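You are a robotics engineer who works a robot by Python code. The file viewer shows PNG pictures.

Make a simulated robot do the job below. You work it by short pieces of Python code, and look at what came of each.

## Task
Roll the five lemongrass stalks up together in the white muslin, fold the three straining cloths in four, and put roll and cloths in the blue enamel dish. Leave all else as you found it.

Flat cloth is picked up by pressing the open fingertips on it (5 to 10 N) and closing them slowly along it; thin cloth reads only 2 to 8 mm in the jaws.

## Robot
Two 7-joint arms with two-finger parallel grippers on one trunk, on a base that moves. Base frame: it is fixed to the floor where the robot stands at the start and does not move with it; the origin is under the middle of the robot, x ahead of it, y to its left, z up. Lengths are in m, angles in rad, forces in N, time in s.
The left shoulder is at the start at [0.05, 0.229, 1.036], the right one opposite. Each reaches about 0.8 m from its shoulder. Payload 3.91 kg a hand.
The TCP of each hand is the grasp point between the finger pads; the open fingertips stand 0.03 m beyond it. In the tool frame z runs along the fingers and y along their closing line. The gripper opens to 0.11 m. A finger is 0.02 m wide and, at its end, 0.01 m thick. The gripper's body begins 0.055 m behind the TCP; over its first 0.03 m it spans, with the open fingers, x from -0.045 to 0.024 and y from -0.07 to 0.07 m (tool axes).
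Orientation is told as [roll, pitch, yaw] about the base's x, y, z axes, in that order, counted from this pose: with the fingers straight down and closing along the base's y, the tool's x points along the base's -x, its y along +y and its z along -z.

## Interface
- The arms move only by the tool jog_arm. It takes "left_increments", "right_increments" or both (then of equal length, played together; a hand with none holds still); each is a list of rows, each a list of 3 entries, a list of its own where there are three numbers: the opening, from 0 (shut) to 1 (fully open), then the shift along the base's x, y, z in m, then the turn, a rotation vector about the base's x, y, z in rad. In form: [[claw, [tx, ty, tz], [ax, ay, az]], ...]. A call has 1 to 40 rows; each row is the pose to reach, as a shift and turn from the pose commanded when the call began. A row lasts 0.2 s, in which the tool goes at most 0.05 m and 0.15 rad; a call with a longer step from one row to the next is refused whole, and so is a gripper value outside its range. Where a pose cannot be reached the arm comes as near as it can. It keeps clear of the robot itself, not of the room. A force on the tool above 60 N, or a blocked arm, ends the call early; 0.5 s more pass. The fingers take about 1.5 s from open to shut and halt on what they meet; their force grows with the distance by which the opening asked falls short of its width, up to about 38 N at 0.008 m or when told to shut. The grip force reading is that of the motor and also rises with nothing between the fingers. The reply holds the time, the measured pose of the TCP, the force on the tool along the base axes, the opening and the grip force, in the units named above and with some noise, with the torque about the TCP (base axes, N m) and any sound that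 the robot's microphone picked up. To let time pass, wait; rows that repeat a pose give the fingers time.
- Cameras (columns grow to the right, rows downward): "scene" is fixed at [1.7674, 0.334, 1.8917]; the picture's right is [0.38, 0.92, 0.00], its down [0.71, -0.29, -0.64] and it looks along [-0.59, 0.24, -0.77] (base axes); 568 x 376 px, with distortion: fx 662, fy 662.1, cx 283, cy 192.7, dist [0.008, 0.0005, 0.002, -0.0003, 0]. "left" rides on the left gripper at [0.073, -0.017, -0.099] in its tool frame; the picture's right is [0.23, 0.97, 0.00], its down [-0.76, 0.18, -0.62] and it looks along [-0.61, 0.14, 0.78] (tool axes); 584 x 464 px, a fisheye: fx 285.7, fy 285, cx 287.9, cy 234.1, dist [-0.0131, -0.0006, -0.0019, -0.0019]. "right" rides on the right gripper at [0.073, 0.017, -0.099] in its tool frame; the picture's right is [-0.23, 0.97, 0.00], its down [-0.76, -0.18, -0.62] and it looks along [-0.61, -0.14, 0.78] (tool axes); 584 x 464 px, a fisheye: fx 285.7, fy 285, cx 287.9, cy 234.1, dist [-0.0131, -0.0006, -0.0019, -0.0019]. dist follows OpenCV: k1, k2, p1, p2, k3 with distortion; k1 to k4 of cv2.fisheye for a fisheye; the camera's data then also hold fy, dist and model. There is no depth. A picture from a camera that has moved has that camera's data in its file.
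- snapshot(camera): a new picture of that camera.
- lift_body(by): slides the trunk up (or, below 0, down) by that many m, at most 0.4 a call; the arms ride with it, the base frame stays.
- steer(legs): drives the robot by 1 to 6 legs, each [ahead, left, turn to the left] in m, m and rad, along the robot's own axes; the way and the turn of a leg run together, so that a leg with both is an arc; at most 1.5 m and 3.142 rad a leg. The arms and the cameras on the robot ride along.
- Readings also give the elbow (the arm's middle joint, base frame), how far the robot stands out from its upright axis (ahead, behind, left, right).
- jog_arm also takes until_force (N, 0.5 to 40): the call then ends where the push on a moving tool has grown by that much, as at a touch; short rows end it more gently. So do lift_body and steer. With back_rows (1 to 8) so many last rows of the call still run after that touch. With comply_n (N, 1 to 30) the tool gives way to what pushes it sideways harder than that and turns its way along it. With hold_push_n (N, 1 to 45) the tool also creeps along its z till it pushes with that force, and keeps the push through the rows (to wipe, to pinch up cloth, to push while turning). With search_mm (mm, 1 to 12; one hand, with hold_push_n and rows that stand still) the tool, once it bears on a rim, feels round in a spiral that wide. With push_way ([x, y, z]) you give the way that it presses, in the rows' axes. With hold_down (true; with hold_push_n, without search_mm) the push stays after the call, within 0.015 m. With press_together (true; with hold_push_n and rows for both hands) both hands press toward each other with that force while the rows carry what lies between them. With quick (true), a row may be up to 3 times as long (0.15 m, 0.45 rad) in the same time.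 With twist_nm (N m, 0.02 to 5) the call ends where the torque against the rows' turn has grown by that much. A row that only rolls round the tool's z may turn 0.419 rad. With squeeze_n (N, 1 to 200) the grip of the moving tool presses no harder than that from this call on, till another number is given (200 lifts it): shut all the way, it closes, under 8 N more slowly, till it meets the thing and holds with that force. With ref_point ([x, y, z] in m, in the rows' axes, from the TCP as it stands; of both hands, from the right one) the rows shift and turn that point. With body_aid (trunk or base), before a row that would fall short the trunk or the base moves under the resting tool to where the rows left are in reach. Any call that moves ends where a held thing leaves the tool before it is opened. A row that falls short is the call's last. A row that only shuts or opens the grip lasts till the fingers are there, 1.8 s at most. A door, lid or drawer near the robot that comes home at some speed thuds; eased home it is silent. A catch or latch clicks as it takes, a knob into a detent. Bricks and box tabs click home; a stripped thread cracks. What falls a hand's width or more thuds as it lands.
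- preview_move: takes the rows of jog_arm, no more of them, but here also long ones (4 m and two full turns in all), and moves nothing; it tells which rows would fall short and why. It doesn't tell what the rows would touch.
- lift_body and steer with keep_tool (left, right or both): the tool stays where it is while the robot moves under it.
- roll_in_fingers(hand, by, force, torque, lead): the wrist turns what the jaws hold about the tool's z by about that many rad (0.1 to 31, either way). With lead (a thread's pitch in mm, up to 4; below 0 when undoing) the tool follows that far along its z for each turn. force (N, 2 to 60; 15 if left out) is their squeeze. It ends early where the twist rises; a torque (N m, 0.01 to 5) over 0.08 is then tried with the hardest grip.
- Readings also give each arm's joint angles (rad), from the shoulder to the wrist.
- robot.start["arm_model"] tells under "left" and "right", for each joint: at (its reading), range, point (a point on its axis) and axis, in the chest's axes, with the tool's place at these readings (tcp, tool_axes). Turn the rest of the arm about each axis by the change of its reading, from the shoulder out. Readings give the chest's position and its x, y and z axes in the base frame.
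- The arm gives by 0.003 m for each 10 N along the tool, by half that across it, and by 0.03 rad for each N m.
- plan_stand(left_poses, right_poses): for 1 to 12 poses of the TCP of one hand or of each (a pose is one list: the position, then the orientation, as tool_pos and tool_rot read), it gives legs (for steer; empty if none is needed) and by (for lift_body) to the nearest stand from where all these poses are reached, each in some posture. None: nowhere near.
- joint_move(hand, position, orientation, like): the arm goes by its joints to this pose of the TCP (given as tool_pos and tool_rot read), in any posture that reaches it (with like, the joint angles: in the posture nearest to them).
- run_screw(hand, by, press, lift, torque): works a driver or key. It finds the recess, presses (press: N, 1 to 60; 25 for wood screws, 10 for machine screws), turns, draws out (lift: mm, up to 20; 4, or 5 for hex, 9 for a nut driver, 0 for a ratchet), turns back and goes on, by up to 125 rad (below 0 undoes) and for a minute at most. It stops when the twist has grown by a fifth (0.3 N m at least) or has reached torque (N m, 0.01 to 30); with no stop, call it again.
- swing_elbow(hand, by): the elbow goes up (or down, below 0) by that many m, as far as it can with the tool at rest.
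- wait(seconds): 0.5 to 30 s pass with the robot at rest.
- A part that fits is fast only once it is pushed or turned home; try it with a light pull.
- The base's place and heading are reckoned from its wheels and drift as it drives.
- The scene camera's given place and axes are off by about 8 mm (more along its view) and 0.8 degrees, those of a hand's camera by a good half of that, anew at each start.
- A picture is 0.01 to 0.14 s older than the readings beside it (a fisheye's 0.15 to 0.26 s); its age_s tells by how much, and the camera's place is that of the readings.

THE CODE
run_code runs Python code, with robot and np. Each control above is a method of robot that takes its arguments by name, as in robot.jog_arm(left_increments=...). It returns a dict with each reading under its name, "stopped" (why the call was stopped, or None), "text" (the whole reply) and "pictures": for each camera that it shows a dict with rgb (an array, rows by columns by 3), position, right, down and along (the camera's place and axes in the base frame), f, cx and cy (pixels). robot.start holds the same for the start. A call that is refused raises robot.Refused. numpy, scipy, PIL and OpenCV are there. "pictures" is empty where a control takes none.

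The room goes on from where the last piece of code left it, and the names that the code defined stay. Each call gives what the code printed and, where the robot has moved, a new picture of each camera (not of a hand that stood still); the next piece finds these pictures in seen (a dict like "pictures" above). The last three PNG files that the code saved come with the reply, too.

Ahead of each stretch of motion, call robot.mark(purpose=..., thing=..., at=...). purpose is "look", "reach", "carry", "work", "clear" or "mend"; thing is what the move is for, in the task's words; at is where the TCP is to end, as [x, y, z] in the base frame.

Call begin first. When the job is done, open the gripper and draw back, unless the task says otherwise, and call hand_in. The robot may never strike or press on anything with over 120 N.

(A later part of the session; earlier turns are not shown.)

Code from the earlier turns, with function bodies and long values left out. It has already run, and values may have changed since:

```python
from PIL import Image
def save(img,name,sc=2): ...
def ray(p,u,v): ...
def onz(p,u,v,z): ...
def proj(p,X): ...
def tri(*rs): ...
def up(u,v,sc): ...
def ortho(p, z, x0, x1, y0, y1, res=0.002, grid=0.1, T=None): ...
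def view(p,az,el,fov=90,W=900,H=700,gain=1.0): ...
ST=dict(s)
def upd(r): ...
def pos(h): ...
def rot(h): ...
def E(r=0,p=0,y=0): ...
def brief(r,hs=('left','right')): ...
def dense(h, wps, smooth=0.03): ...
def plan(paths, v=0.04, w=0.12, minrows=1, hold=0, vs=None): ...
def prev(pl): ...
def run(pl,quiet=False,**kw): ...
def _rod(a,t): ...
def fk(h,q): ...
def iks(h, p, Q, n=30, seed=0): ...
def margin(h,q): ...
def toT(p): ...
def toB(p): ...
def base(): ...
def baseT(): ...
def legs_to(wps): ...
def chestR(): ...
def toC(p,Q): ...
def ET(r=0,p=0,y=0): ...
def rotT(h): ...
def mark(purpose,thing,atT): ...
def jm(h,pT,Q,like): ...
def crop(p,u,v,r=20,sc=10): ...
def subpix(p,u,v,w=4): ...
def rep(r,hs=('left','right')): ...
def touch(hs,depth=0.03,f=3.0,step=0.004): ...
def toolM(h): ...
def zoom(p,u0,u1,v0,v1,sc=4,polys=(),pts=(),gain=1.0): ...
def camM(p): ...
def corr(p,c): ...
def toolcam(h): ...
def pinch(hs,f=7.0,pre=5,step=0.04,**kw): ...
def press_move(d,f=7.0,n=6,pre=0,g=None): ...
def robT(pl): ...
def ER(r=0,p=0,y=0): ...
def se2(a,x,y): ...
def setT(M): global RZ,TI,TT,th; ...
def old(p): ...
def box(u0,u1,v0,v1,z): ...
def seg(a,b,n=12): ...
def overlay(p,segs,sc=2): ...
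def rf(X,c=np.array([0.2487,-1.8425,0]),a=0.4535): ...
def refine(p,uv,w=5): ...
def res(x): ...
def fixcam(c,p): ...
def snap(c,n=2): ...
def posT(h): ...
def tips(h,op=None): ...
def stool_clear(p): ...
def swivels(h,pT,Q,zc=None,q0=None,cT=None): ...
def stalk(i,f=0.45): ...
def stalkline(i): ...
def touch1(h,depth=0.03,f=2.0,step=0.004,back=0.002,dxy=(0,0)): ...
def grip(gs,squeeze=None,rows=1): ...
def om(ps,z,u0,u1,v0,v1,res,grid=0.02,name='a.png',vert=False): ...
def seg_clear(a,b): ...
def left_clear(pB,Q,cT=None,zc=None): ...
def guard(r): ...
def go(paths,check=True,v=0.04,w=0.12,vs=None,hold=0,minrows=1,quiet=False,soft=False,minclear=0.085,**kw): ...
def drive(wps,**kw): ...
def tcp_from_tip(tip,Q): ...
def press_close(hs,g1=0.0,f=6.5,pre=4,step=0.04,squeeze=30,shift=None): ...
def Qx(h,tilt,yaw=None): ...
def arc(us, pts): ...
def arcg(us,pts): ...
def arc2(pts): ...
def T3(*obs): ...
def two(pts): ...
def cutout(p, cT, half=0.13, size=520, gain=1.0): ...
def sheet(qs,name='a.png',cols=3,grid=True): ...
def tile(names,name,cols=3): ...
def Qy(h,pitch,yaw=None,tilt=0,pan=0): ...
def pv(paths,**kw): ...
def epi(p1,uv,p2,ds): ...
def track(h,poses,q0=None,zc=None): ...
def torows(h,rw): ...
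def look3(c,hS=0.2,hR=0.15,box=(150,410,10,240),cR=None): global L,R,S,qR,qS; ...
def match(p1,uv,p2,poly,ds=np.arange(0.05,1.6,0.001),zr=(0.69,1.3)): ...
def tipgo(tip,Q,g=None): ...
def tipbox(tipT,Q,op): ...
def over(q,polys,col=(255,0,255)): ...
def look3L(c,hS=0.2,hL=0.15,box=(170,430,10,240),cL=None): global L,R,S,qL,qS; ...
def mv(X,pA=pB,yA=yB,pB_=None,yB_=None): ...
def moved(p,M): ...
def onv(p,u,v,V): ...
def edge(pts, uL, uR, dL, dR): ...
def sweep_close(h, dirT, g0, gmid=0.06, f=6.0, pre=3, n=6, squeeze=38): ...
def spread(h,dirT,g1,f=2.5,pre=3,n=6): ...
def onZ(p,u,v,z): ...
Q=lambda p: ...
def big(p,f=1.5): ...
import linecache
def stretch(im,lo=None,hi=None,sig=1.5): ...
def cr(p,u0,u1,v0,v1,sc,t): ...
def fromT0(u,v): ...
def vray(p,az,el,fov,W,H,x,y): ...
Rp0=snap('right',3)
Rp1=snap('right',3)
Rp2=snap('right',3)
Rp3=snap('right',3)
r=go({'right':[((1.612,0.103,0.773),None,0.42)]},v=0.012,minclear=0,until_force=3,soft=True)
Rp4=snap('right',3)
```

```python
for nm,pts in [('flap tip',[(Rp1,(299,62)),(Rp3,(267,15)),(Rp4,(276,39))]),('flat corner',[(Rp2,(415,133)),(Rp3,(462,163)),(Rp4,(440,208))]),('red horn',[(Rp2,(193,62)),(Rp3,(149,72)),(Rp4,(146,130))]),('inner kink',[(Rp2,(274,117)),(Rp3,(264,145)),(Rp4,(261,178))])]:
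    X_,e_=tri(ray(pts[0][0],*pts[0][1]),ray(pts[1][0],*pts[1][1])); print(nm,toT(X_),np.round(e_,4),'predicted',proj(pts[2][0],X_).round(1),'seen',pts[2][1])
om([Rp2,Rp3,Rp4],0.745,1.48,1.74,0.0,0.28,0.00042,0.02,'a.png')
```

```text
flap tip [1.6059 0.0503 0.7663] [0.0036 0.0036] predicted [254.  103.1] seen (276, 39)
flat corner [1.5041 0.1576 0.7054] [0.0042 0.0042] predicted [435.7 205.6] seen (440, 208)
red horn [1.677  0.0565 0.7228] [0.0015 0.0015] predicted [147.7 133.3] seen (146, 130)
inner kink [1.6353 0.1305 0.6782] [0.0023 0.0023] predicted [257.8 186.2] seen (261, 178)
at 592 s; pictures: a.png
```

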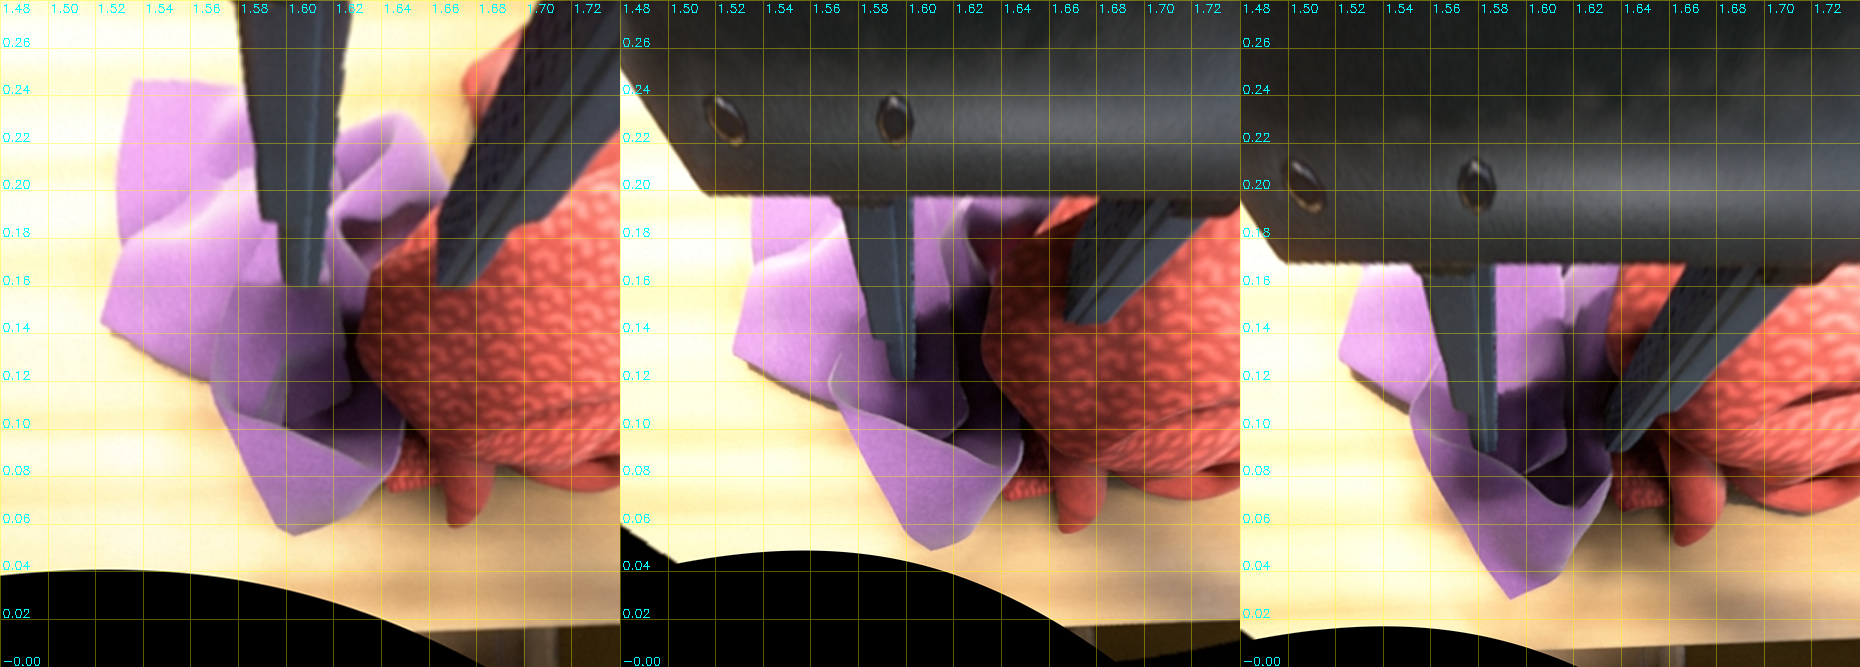

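```python
L=snap('left',6)
Image.fromarray(np.hstack([zoom(Rp1,250,410,50,240,5),zoom(Rp2,230,430,20,260,4)[:950]])).save('a.png')
Image.fromarray(np.hstack([zoom(Rp0,250,370,50,170,7),zoom(L,40,160,0,120,7)])).save('b.png')
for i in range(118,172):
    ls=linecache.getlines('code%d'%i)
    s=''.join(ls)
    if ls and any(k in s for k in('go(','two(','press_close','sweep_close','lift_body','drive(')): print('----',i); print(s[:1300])
```

```text
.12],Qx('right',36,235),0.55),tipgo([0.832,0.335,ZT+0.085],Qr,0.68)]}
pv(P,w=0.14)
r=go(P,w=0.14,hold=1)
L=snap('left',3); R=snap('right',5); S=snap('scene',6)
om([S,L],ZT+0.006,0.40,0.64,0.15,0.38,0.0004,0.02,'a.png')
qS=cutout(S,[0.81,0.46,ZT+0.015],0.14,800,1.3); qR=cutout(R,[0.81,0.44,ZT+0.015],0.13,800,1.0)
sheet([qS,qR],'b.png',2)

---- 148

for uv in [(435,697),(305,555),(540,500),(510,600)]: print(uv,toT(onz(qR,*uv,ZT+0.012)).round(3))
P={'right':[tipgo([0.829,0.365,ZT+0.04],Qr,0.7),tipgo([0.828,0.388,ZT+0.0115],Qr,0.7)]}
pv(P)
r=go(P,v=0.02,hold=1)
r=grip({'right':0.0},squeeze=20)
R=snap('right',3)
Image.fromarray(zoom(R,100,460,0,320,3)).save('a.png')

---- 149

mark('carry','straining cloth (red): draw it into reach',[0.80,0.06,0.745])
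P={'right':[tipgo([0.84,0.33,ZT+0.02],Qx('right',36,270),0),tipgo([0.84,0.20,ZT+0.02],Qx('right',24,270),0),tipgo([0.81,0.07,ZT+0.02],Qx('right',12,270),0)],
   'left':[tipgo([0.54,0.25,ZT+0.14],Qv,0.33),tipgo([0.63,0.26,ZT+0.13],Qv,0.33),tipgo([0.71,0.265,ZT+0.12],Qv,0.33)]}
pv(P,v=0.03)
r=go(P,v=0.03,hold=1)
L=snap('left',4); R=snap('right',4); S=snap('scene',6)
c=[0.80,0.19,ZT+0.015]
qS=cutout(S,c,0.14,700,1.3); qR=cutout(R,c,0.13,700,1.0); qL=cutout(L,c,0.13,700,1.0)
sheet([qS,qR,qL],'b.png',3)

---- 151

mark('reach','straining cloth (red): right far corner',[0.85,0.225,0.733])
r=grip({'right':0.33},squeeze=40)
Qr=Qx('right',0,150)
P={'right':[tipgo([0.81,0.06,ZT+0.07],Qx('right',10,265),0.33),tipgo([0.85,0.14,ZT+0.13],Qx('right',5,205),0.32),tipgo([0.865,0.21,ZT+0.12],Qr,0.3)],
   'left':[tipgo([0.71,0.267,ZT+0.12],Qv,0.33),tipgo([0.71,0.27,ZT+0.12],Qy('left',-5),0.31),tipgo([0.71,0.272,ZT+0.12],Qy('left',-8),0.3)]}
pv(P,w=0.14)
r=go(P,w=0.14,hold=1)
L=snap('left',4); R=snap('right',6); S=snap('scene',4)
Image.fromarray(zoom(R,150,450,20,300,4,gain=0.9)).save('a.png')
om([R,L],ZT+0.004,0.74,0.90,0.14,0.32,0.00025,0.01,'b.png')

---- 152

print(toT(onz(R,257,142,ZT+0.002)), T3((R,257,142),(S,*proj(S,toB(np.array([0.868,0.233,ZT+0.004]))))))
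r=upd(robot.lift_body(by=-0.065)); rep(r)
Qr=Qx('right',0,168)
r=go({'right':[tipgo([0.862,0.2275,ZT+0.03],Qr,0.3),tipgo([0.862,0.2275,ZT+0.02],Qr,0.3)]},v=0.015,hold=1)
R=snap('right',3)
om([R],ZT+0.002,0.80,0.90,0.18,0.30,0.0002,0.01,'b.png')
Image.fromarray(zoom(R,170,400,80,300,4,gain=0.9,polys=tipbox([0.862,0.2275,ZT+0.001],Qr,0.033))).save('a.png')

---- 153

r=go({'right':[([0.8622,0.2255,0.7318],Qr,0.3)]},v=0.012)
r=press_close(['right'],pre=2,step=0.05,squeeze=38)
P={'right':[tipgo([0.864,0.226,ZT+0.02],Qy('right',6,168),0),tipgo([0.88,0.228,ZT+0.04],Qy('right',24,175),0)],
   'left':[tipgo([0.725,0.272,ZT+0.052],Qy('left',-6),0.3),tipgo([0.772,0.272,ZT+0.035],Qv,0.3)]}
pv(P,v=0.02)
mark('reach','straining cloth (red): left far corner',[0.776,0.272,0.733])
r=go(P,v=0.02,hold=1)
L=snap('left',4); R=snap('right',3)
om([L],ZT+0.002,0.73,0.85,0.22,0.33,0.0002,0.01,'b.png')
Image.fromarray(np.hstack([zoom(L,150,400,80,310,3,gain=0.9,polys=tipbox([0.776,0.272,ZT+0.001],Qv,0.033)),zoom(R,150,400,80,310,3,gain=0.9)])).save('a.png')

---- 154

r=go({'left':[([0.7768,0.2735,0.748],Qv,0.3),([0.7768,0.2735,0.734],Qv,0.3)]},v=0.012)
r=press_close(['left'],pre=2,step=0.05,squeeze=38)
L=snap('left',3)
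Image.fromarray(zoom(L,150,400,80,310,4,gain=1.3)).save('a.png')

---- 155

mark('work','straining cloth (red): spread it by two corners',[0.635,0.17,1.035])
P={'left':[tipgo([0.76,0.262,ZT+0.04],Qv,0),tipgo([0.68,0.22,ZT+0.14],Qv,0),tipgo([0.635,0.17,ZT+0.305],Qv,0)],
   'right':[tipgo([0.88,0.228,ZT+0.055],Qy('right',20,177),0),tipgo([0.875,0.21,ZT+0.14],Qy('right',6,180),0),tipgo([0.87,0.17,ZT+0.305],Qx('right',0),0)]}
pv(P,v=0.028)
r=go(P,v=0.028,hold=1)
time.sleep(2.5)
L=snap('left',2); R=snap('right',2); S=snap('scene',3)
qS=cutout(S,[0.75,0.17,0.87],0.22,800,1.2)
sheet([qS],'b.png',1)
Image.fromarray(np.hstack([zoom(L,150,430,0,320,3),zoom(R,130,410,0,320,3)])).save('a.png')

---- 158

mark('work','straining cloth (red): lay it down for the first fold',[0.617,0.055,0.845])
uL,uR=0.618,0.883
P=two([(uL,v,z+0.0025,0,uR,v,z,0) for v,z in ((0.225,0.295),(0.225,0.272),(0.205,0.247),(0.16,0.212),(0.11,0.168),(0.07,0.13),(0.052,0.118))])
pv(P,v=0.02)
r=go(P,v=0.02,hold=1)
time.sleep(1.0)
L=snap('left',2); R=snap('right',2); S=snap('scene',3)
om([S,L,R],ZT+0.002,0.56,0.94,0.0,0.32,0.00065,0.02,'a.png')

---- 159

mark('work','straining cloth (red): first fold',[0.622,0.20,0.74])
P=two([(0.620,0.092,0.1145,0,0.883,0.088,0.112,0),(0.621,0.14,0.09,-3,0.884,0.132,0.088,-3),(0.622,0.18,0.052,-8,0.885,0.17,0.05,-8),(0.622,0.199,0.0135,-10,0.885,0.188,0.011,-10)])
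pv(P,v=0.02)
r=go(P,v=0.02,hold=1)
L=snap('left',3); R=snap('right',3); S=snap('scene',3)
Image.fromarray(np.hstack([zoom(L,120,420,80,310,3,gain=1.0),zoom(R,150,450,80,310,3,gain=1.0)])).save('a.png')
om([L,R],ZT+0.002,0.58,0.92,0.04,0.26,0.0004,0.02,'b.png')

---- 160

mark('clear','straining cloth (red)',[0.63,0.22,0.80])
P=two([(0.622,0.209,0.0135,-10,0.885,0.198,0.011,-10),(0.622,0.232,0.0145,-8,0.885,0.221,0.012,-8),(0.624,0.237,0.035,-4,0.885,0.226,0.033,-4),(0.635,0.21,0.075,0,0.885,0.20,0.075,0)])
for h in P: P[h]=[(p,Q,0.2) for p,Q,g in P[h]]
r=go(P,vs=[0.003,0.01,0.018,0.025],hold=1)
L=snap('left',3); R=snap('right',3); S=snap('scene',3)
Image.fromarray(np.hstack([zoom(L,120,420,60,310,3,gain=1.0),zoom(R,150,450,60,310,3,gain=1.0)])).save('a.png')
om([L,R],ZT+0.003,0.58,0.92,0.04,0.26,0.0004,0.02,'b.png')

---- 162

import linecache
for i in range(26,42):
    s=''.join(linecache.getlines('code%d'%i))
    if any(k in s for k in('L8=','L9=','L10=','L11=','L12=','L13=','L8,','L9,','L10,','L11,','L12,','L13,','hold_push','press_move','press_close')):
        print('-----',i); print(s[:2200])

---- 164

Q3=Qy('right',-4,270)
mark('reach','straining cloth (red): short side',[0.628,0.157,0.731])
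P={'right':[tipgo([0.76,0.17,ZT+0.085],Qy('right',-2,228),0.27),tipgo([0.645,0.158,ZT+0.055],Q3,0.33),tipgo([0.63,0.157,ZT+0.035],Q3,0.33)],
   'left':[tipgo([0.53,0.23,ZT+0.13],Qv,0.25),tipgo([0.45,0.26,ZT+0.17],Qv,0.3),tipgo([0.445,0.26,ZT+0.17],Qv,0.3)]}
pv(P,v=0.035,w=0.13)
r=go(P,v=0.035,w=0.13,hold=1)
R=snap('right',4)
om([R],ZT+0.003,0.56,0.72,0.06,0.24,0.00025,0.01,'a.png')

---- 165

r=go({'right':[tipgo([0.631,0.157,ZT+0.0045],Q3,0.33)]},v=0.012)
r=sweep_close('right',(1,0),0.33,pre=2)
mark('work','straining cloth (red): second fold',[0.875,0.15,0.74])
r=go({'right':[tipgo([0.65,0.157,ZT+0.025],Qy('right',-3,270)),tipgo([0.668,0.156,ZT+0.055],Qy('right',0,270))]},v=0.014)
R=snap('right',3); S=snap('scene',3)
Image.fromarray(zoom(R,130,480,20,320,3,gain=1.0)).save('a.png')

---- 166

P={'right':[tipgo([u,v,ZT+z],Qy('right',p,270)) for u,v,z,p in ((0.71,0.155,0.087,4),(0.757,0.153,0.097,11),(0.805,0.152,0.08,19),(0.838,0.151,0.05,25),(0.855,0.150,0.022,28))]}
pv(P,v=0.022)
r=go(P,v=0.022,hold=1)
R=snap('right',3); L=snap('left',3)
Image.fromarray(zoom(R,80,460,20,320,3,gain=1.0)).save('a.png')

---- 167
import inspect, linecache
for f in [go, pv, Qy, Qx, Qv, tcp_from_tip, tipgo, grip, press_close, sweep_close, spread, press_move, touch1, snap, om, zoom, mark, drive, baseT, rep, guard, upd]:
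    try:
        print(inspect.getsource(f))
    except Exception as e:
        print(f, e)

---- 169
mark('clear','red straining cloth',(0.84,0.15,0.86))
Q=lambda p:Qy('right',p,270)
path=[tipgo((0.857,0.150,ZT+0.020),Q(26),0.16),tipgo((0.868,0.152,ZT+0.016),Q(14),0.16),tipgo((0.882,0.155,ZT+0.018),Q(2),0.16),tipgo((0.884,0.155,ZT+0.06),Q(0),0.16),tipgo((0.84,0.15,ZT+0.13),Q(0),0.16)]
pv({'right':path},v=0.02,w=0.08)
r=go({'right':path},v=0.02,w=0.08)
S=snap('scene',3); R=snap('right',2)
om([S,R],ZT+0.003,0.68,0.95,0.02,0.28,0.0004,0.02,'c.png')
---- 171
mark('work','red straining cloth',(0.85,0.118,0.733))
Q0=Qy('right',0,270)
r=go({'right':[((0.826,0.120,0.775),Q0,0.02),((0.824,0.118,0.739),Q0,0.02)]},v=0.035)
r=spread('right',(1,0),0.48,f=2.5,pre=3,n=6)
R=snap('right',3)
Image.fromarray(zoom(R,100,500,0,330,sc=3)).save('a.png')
at 592 s; pictures: a.png, b.png
```

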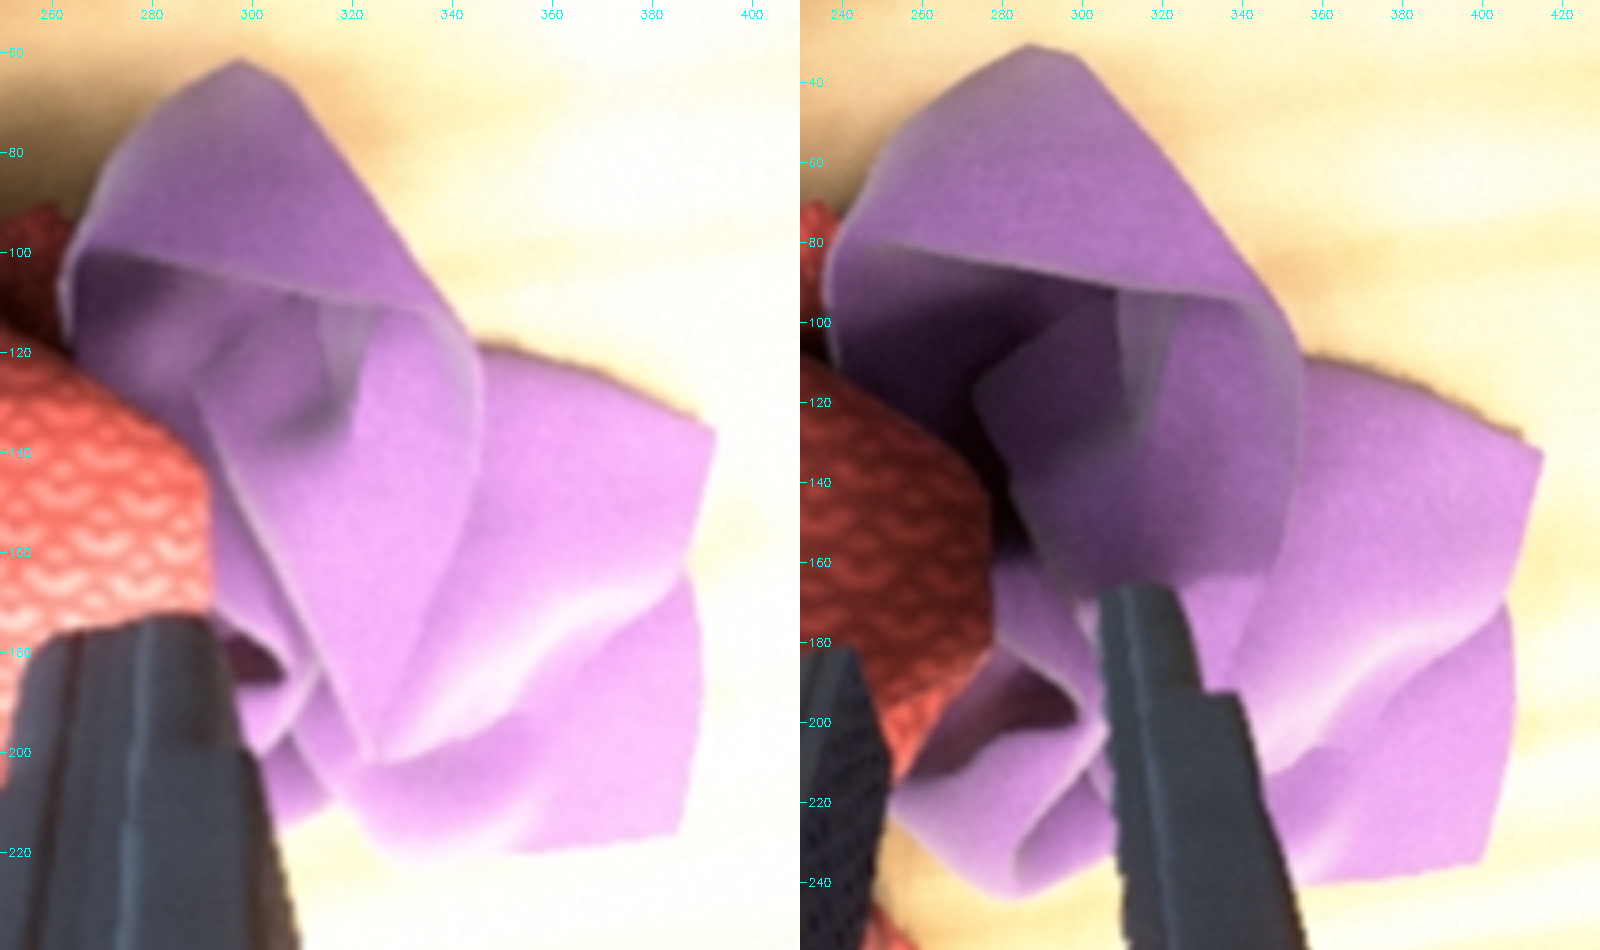

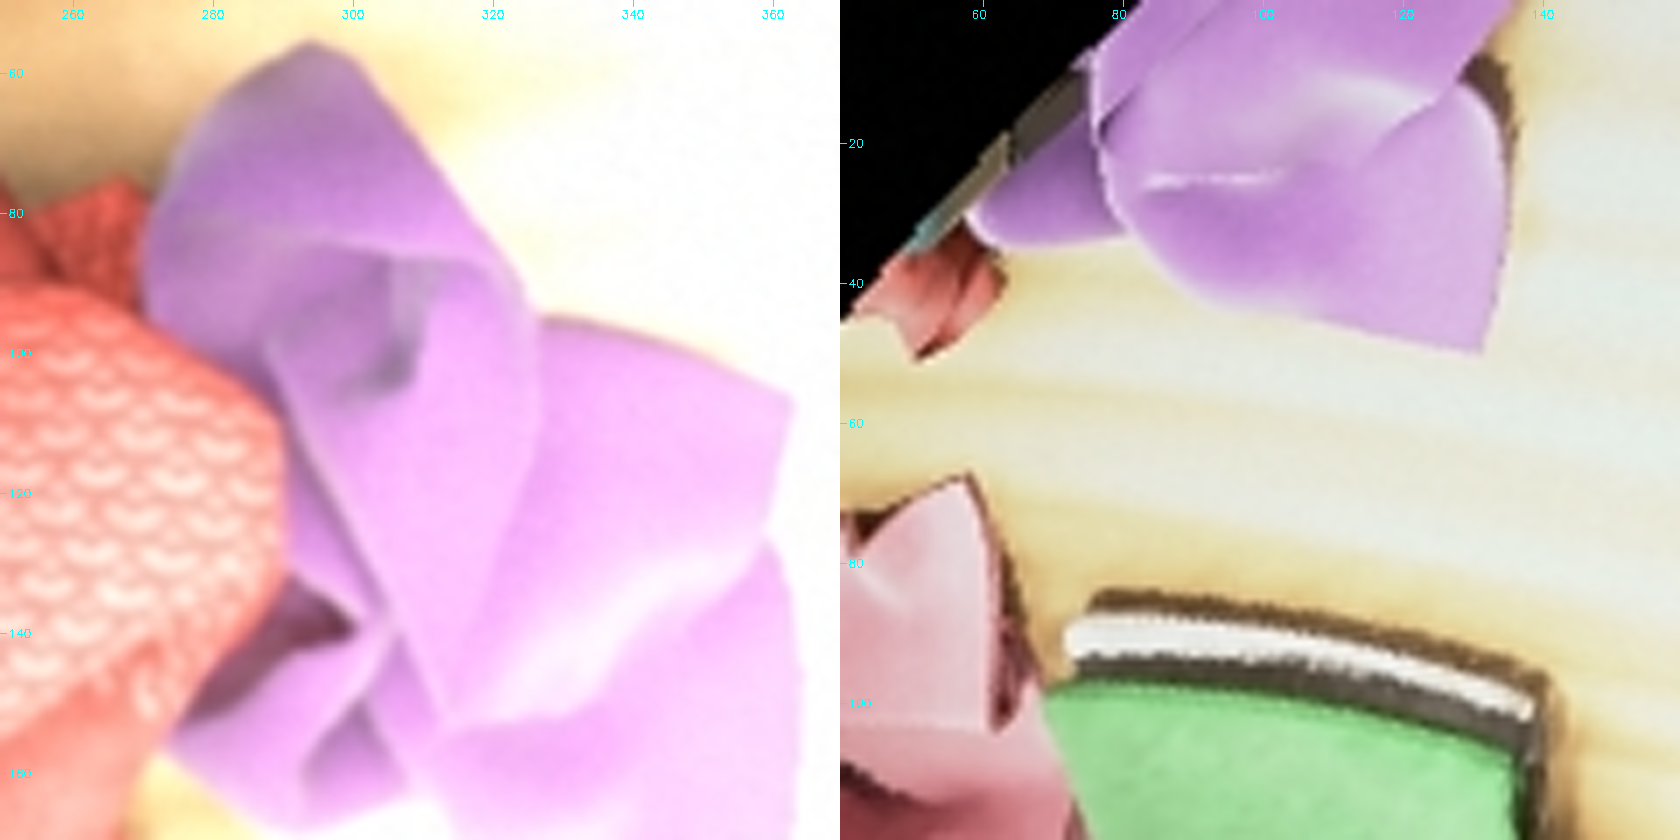

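```python
mark('reach','straining cloth (purple): near corner',(1.53,0.15,0.86))
P={'right':[((1.612,0.108,0.83),ET(y=90),0.4),((1.50,0.085,0.87),ET(y=90),0.3),((1.45,0.075,0.87),ET(y=90),0.3)],
   'left':[((1.28,0.07,1.03),ER(0,-22,-30),0.5),((1.275,0.11,0.97),ER(0,-8,-110),0.4),((1.27,0.15,0.92),ET(y=-90),0.3)]}
pv(P,w=0.14)
r=go(P,w=0.14,minclear=0)
Rq0=snap('right',3);Lq0=snap('left',3)
r=drive([(1.50,-0.305,90)])
Rq1=snap('right',4);Lq1=snap('left',4)
om([Rq0,Rq1,Lq1],0.727,1.44,1.70,0.0,0.32,0.00042,0.02,'a.png')
```

```text
26 rows; clear 0.7543076934004117 | every row is in reach
t=598.1 stopped=None
  right [1.4495 0.0747 0.87  ] [ 0.1 -0.1 89.8] F [0.6, -0.4, 0.2] open 0.0336 gf 0.0
  left [1.2703 0.1499 0.9201] [ -0.1  -0.1 -90. ] F [0.0, -0.7, -1.1] open 0.0322 gf 0.1
  # stops so far: 2
  elbows [ 1.0427 -0.0453  1.1079] [ 1.7393 -0.0219  1.081 ]
legs [[0.063, -0.085, -0.006]]
t=599.8 stopped=None
  left [1.3662 0.9803 0.9202] [ -0.1  -0.1 -56.3] F [0.1, -0.6, -1.1] open 0.0322 gf 0.1 elb [1.285, 0.6909, 1.1081]
  right [1.5626 1.0186 0.8682] [  0.1   0.  123.5] F [0.2, -0.5, 0.4] open 0.0336 gf 0.0 elb [1.852, 1.0969, 1.081]
  # stops so far: 2
base (array([ 1.5063, -0.306 ]), np.float64(89.80158796874473)) [0.62, 0.3, 0.44, 0.38]
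at 600 s; pictures: scene, right, left, a.png
```

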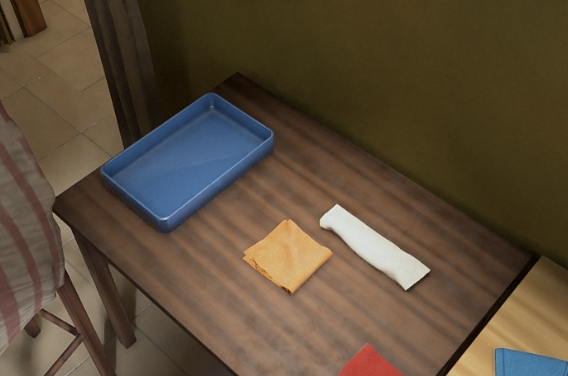

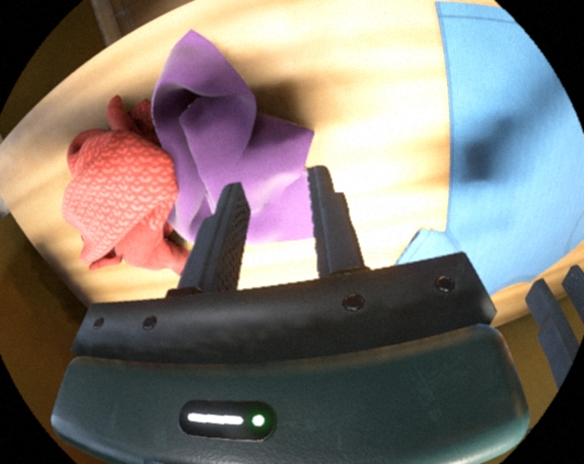

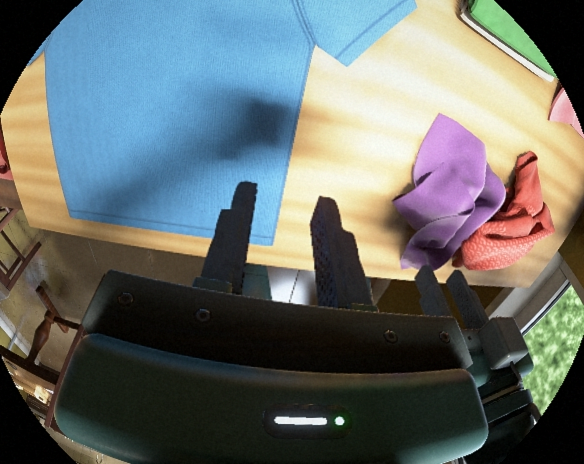

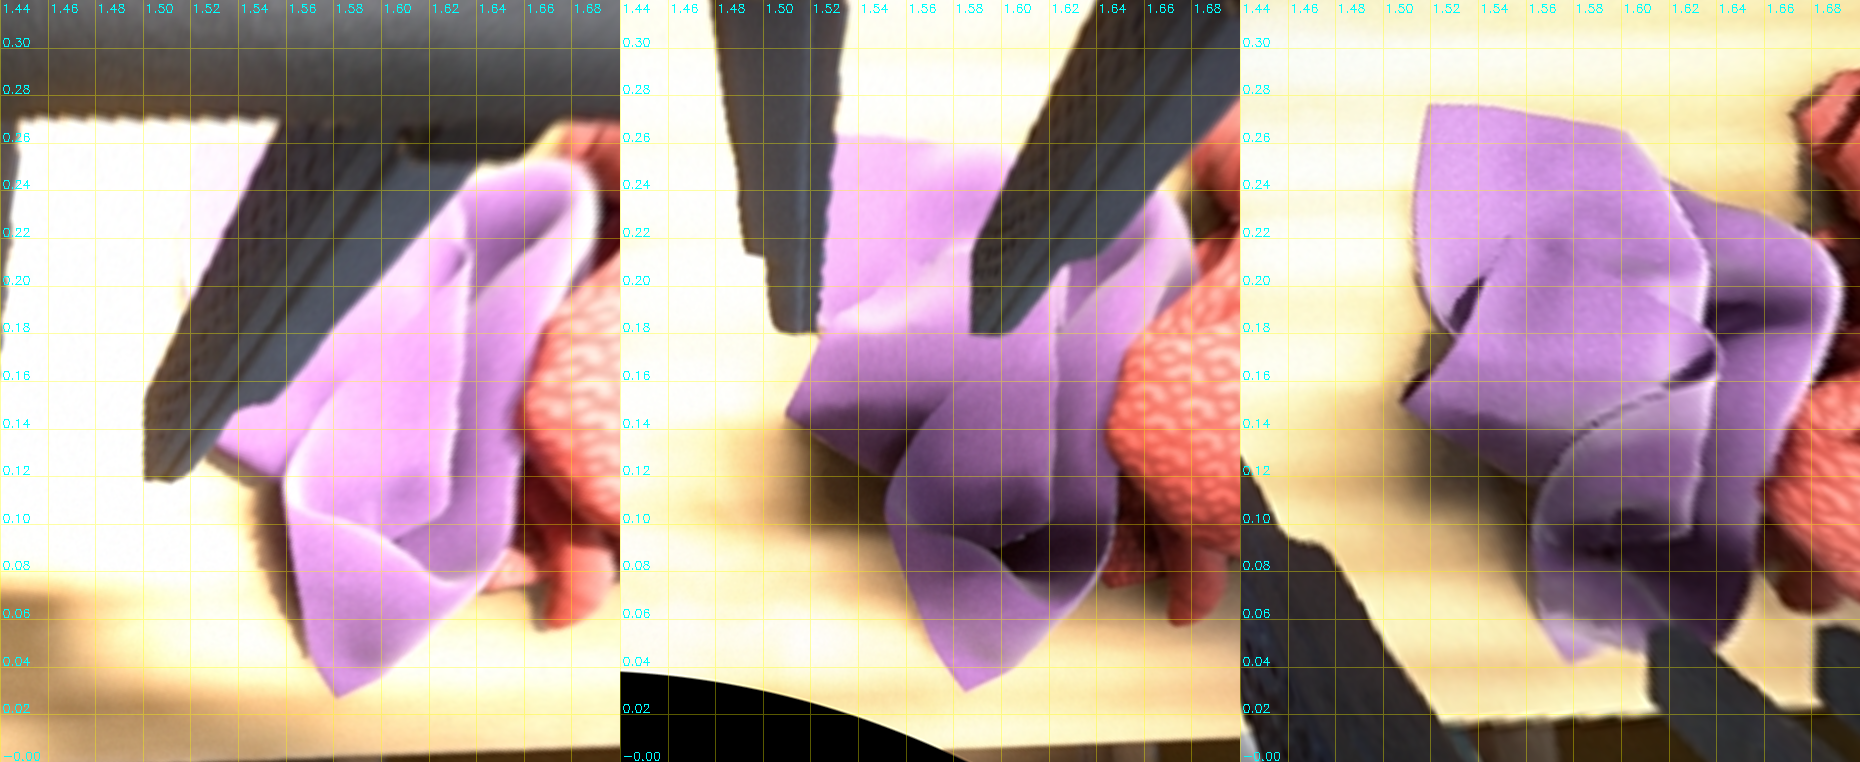

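```python
Lq1=snap('left',8);Rq1=snap('right',6)
Image.fromarray(np.hstack([zoom(Lq1,380,520,100,280,6,gain=1.1),zoom(Rq1,140,340,20,260,5,gain=1.0)[:1080]])).save('a.png')
for nm,a,b in [('A',(392.5,200),(314,131)),('C',(402,268),(191,29)),('sleeve',(346,67),(421,229)),('hem',(272,245),(435,2))]:
    X_,e_=tri(ray(Lq1,*a),ray(Rq1,*b)); print(nm,toT(X_),np.round(e_,4))
print(posT('left'),posT('right'))
```

```text
A [1.5099 0.1489 0.7217] [0.0014 0.0014]
C [1.5907 0.0284 0.7103] [0.0013 0.0013]
sleeve [1.4033 0.288  0.7196] [0.0007 0.0007]
hem [1.3762 0.0387 0.7154] [0.0003 0.0003]
[1.3571 0.2124 0.9202] [1.5366 0.1367 0.87  ]
at 600 s; pictures: a.png
```

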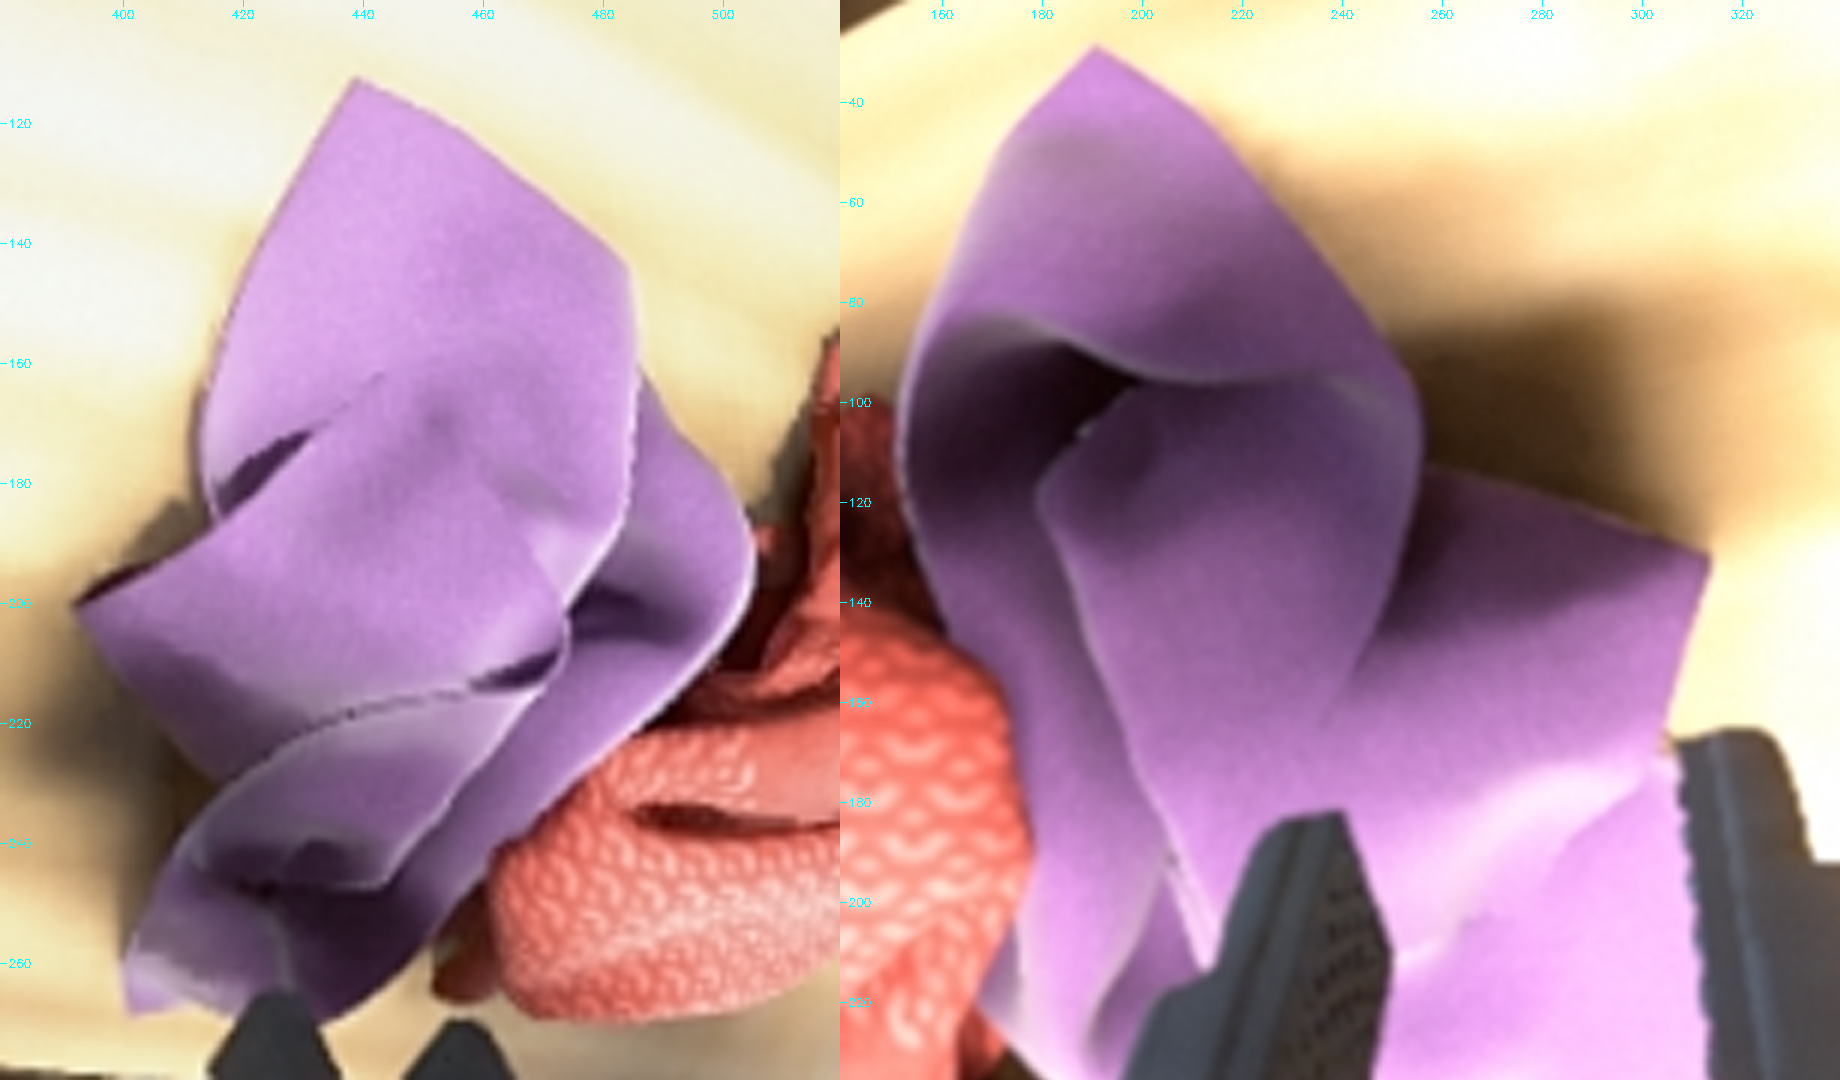

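```python
Z2=0.713
print(toT(onz(Lq1,439,112,Z2+0.002)),toT(onz(Lq1,425,137,Z2+0.002)),toT(onz(Lq1,458,121,Z2+0.002)))
Qb=ET(y=-96)
mark('reach','straining cloth (purple): far corner',(1.537,0.255,0.748))
P={'left':[((1.44,0.24,0.87),ET(y=-93),0.3),((1.53,0.256,0.80),Qb,0.3),((1.537,0.256,0.775),Qb,0.3)],
   'right':[((1.61,0.11,0.885),ET(y=125),0.3),((1.67,0.10,0.89),ET(y=165),0.3),((1.68,0.10,0.89),ET(y=180),0.3)]}
pv(P,w=0.14)
r=go(P,w=0.14,minclear=0)
L=snap('left',4);R=snap('right',3)
om([L],Z2+0.002,1.48,1.62,0.18,0.31,0.0002,0.01,'a.png')
print(T3((Lq1,439,112),(L,*proj(L,toB([1.526,0.275,Z2+0.002])))))
```

```text
[1.5266 0.2762 0.715 ] [1.5214 0.2403 0.715 ] [1.5572 0.2758 0.715 ]
13 rows; clear 0.9474490028021825 | every row is in reach
t=602.7 stopped=None
  left [1.537  0.2566 0.7744] [ -0.1  -0.1 -95.6] F [0.0, -0.8, -1.1] open 0.0322 gf 0.1
  right [1.6801 0.1007 0.8899] [  0.1  -0.3 179.9] F [0.2, -0.7, 0.0] open 0.0336 gf 0.1
  # stops so far: 2
  elbows [1.3487 0.0335 1.0347] [ 1.9529 -0.0354  1.109 ]
(array([1.5259, 0.276 , 0.7165]), array([0.0003, 0.0003]))
at 603 s; pictures: scene, right, left, a.png
```

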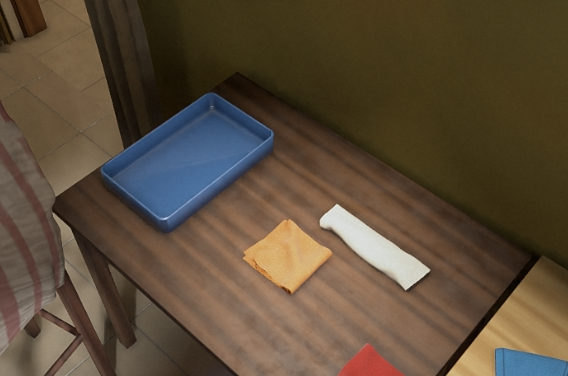

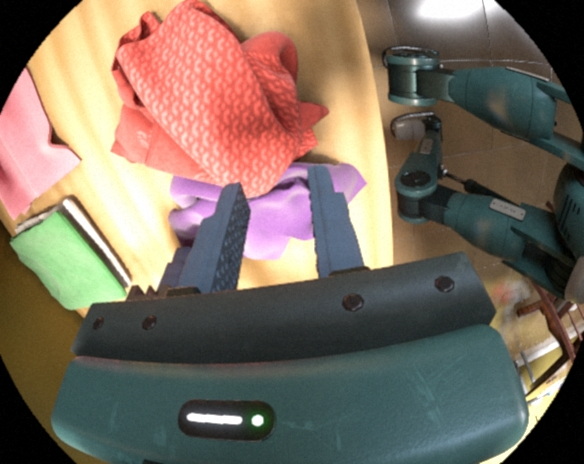

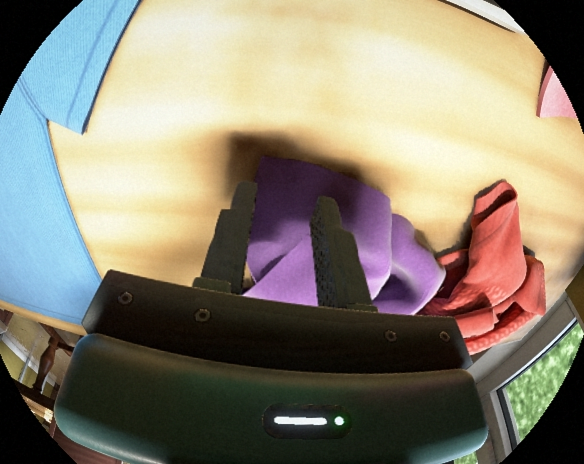

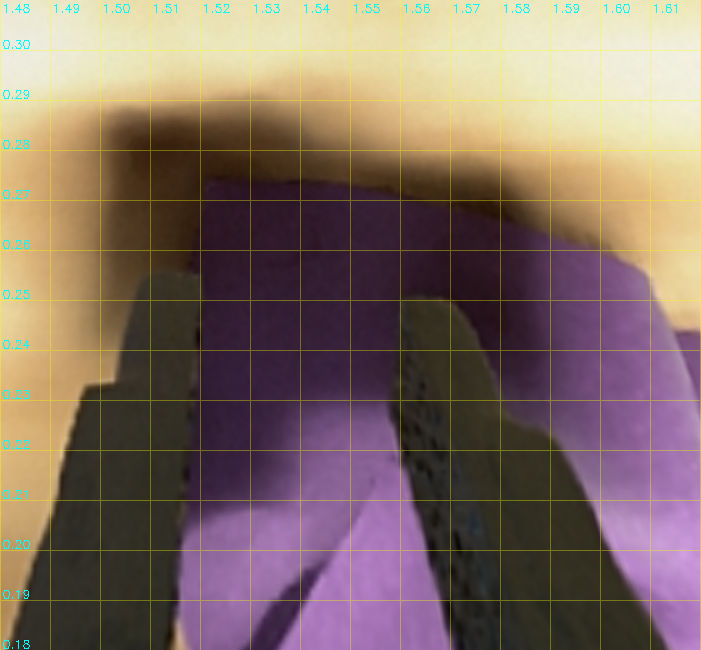

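```python
r=go({'left':[((1.534,0.256,0.756),Qb,0.3)]},v=0.012,minclear=0)
r=press_close(['left'],pre=5,step=0.05,squeeze=38)
L=snap('left',3)
Image.fromarray(zoom(L,150,400,80,310,4,gain=1.5)).save('a.png')
```

```text
t=603.6 stopped=None
  left [1.5344 0.2553 0.7569] [ -0.1  -0.1 -96.2] F [0.1, -0.8, -1.2] open 0.0322 gf 0.0
  # stops so far: 2
  elbows [1.3529 0.0292 1.0259] [ 1.9529 -0.0354  1.109 ]
t=607.1 stopped=None
  left [1.5352 0.2556 0.7541] [  0.3   0.5 -96.6] F [0.0, -1.7, 7.1] open 0.0025 gf 38.2
  # stops so far: 2
at 608 s; pictures: scene, left, a.png
```

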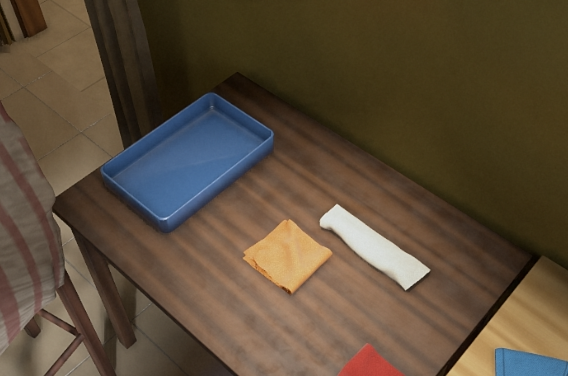

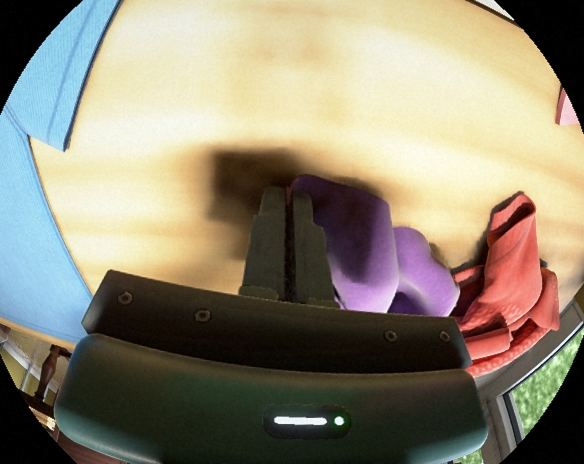

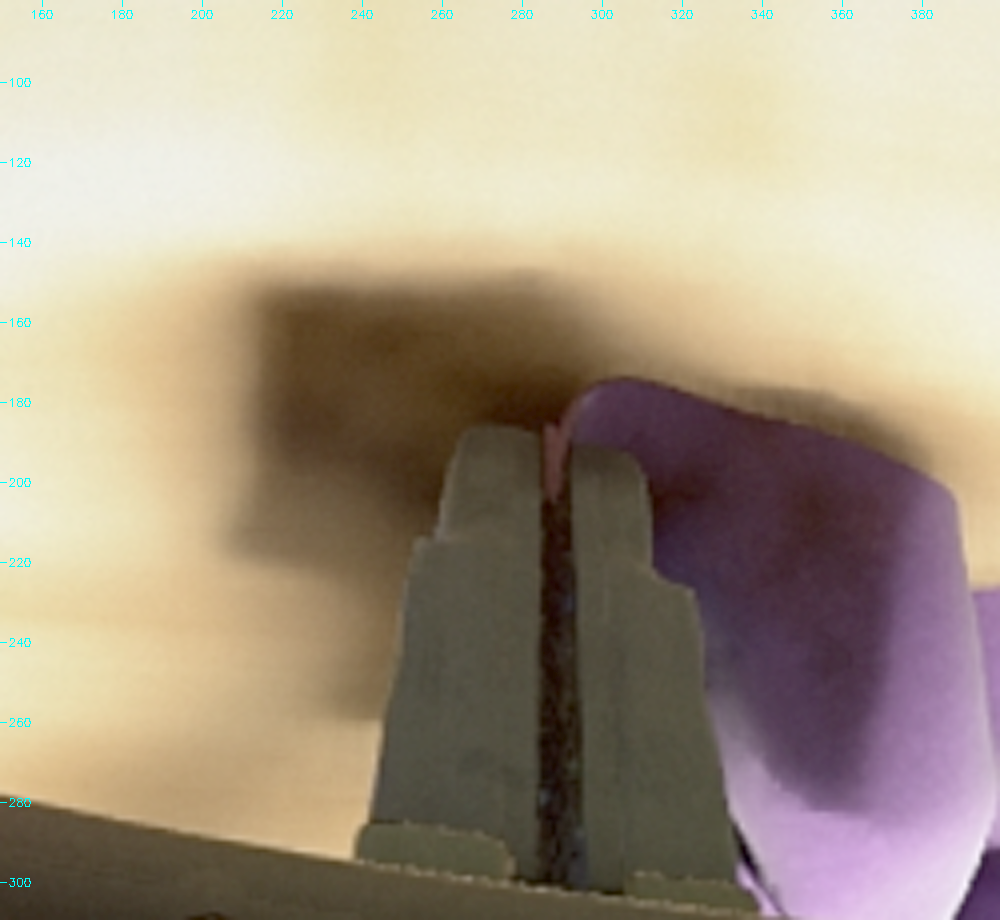

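```python
Z2=0.7196
mark('work','straining cloth (purple): draw the heap open',(1.42,0.26,0.85))
P={'left':[((1.515,0.262,0.785),Qb,0),((1.47,0.268,0.825),ET(y=-85),0),((1.42,0.268,0.85),ET(y=-65),0)],
   'right':[((1.67,0.11,0.895),ET(y=180),0.4),((1.645,0.13,0.905),ET(y=180),0.55),((1.62,0.15,0.915),ET(y=180),0.7)]}
pv(P,v=0.025)
r=go(P,v=0.025,minclear=0,hold=1)
L=snap('left',4);R=snap('right',4)
c=[1.55,0.17,0.75]
qR=cutout(R,c,0.17,900,1.2); qL=cutout(L,c,0.17,900,1.2)
sheet([qL,qR],'b.png',2)
```

```text
8 rows; clear 1.0193447852003188 | every row is in reach
t=609.8 stopped=None
  left [1.4189 0.2674 0.8468] [ -0.2  -0.2 -65. ] F [-0.1, -0.8, -1.3] open 0.0025 gf 38.4
  right [1.6203 0.1498 0.9147] [  -0.1   -0.  -179.7] F [0.6, -0.5, 0.0] open 0.0776 gf 0.0
  # stops so far: 2
  elbows [1.2203 0.0452 1.0641] [1.8932 0.0119 1.1159]
at 610 s; pictures: scene, right, left, b.png
```

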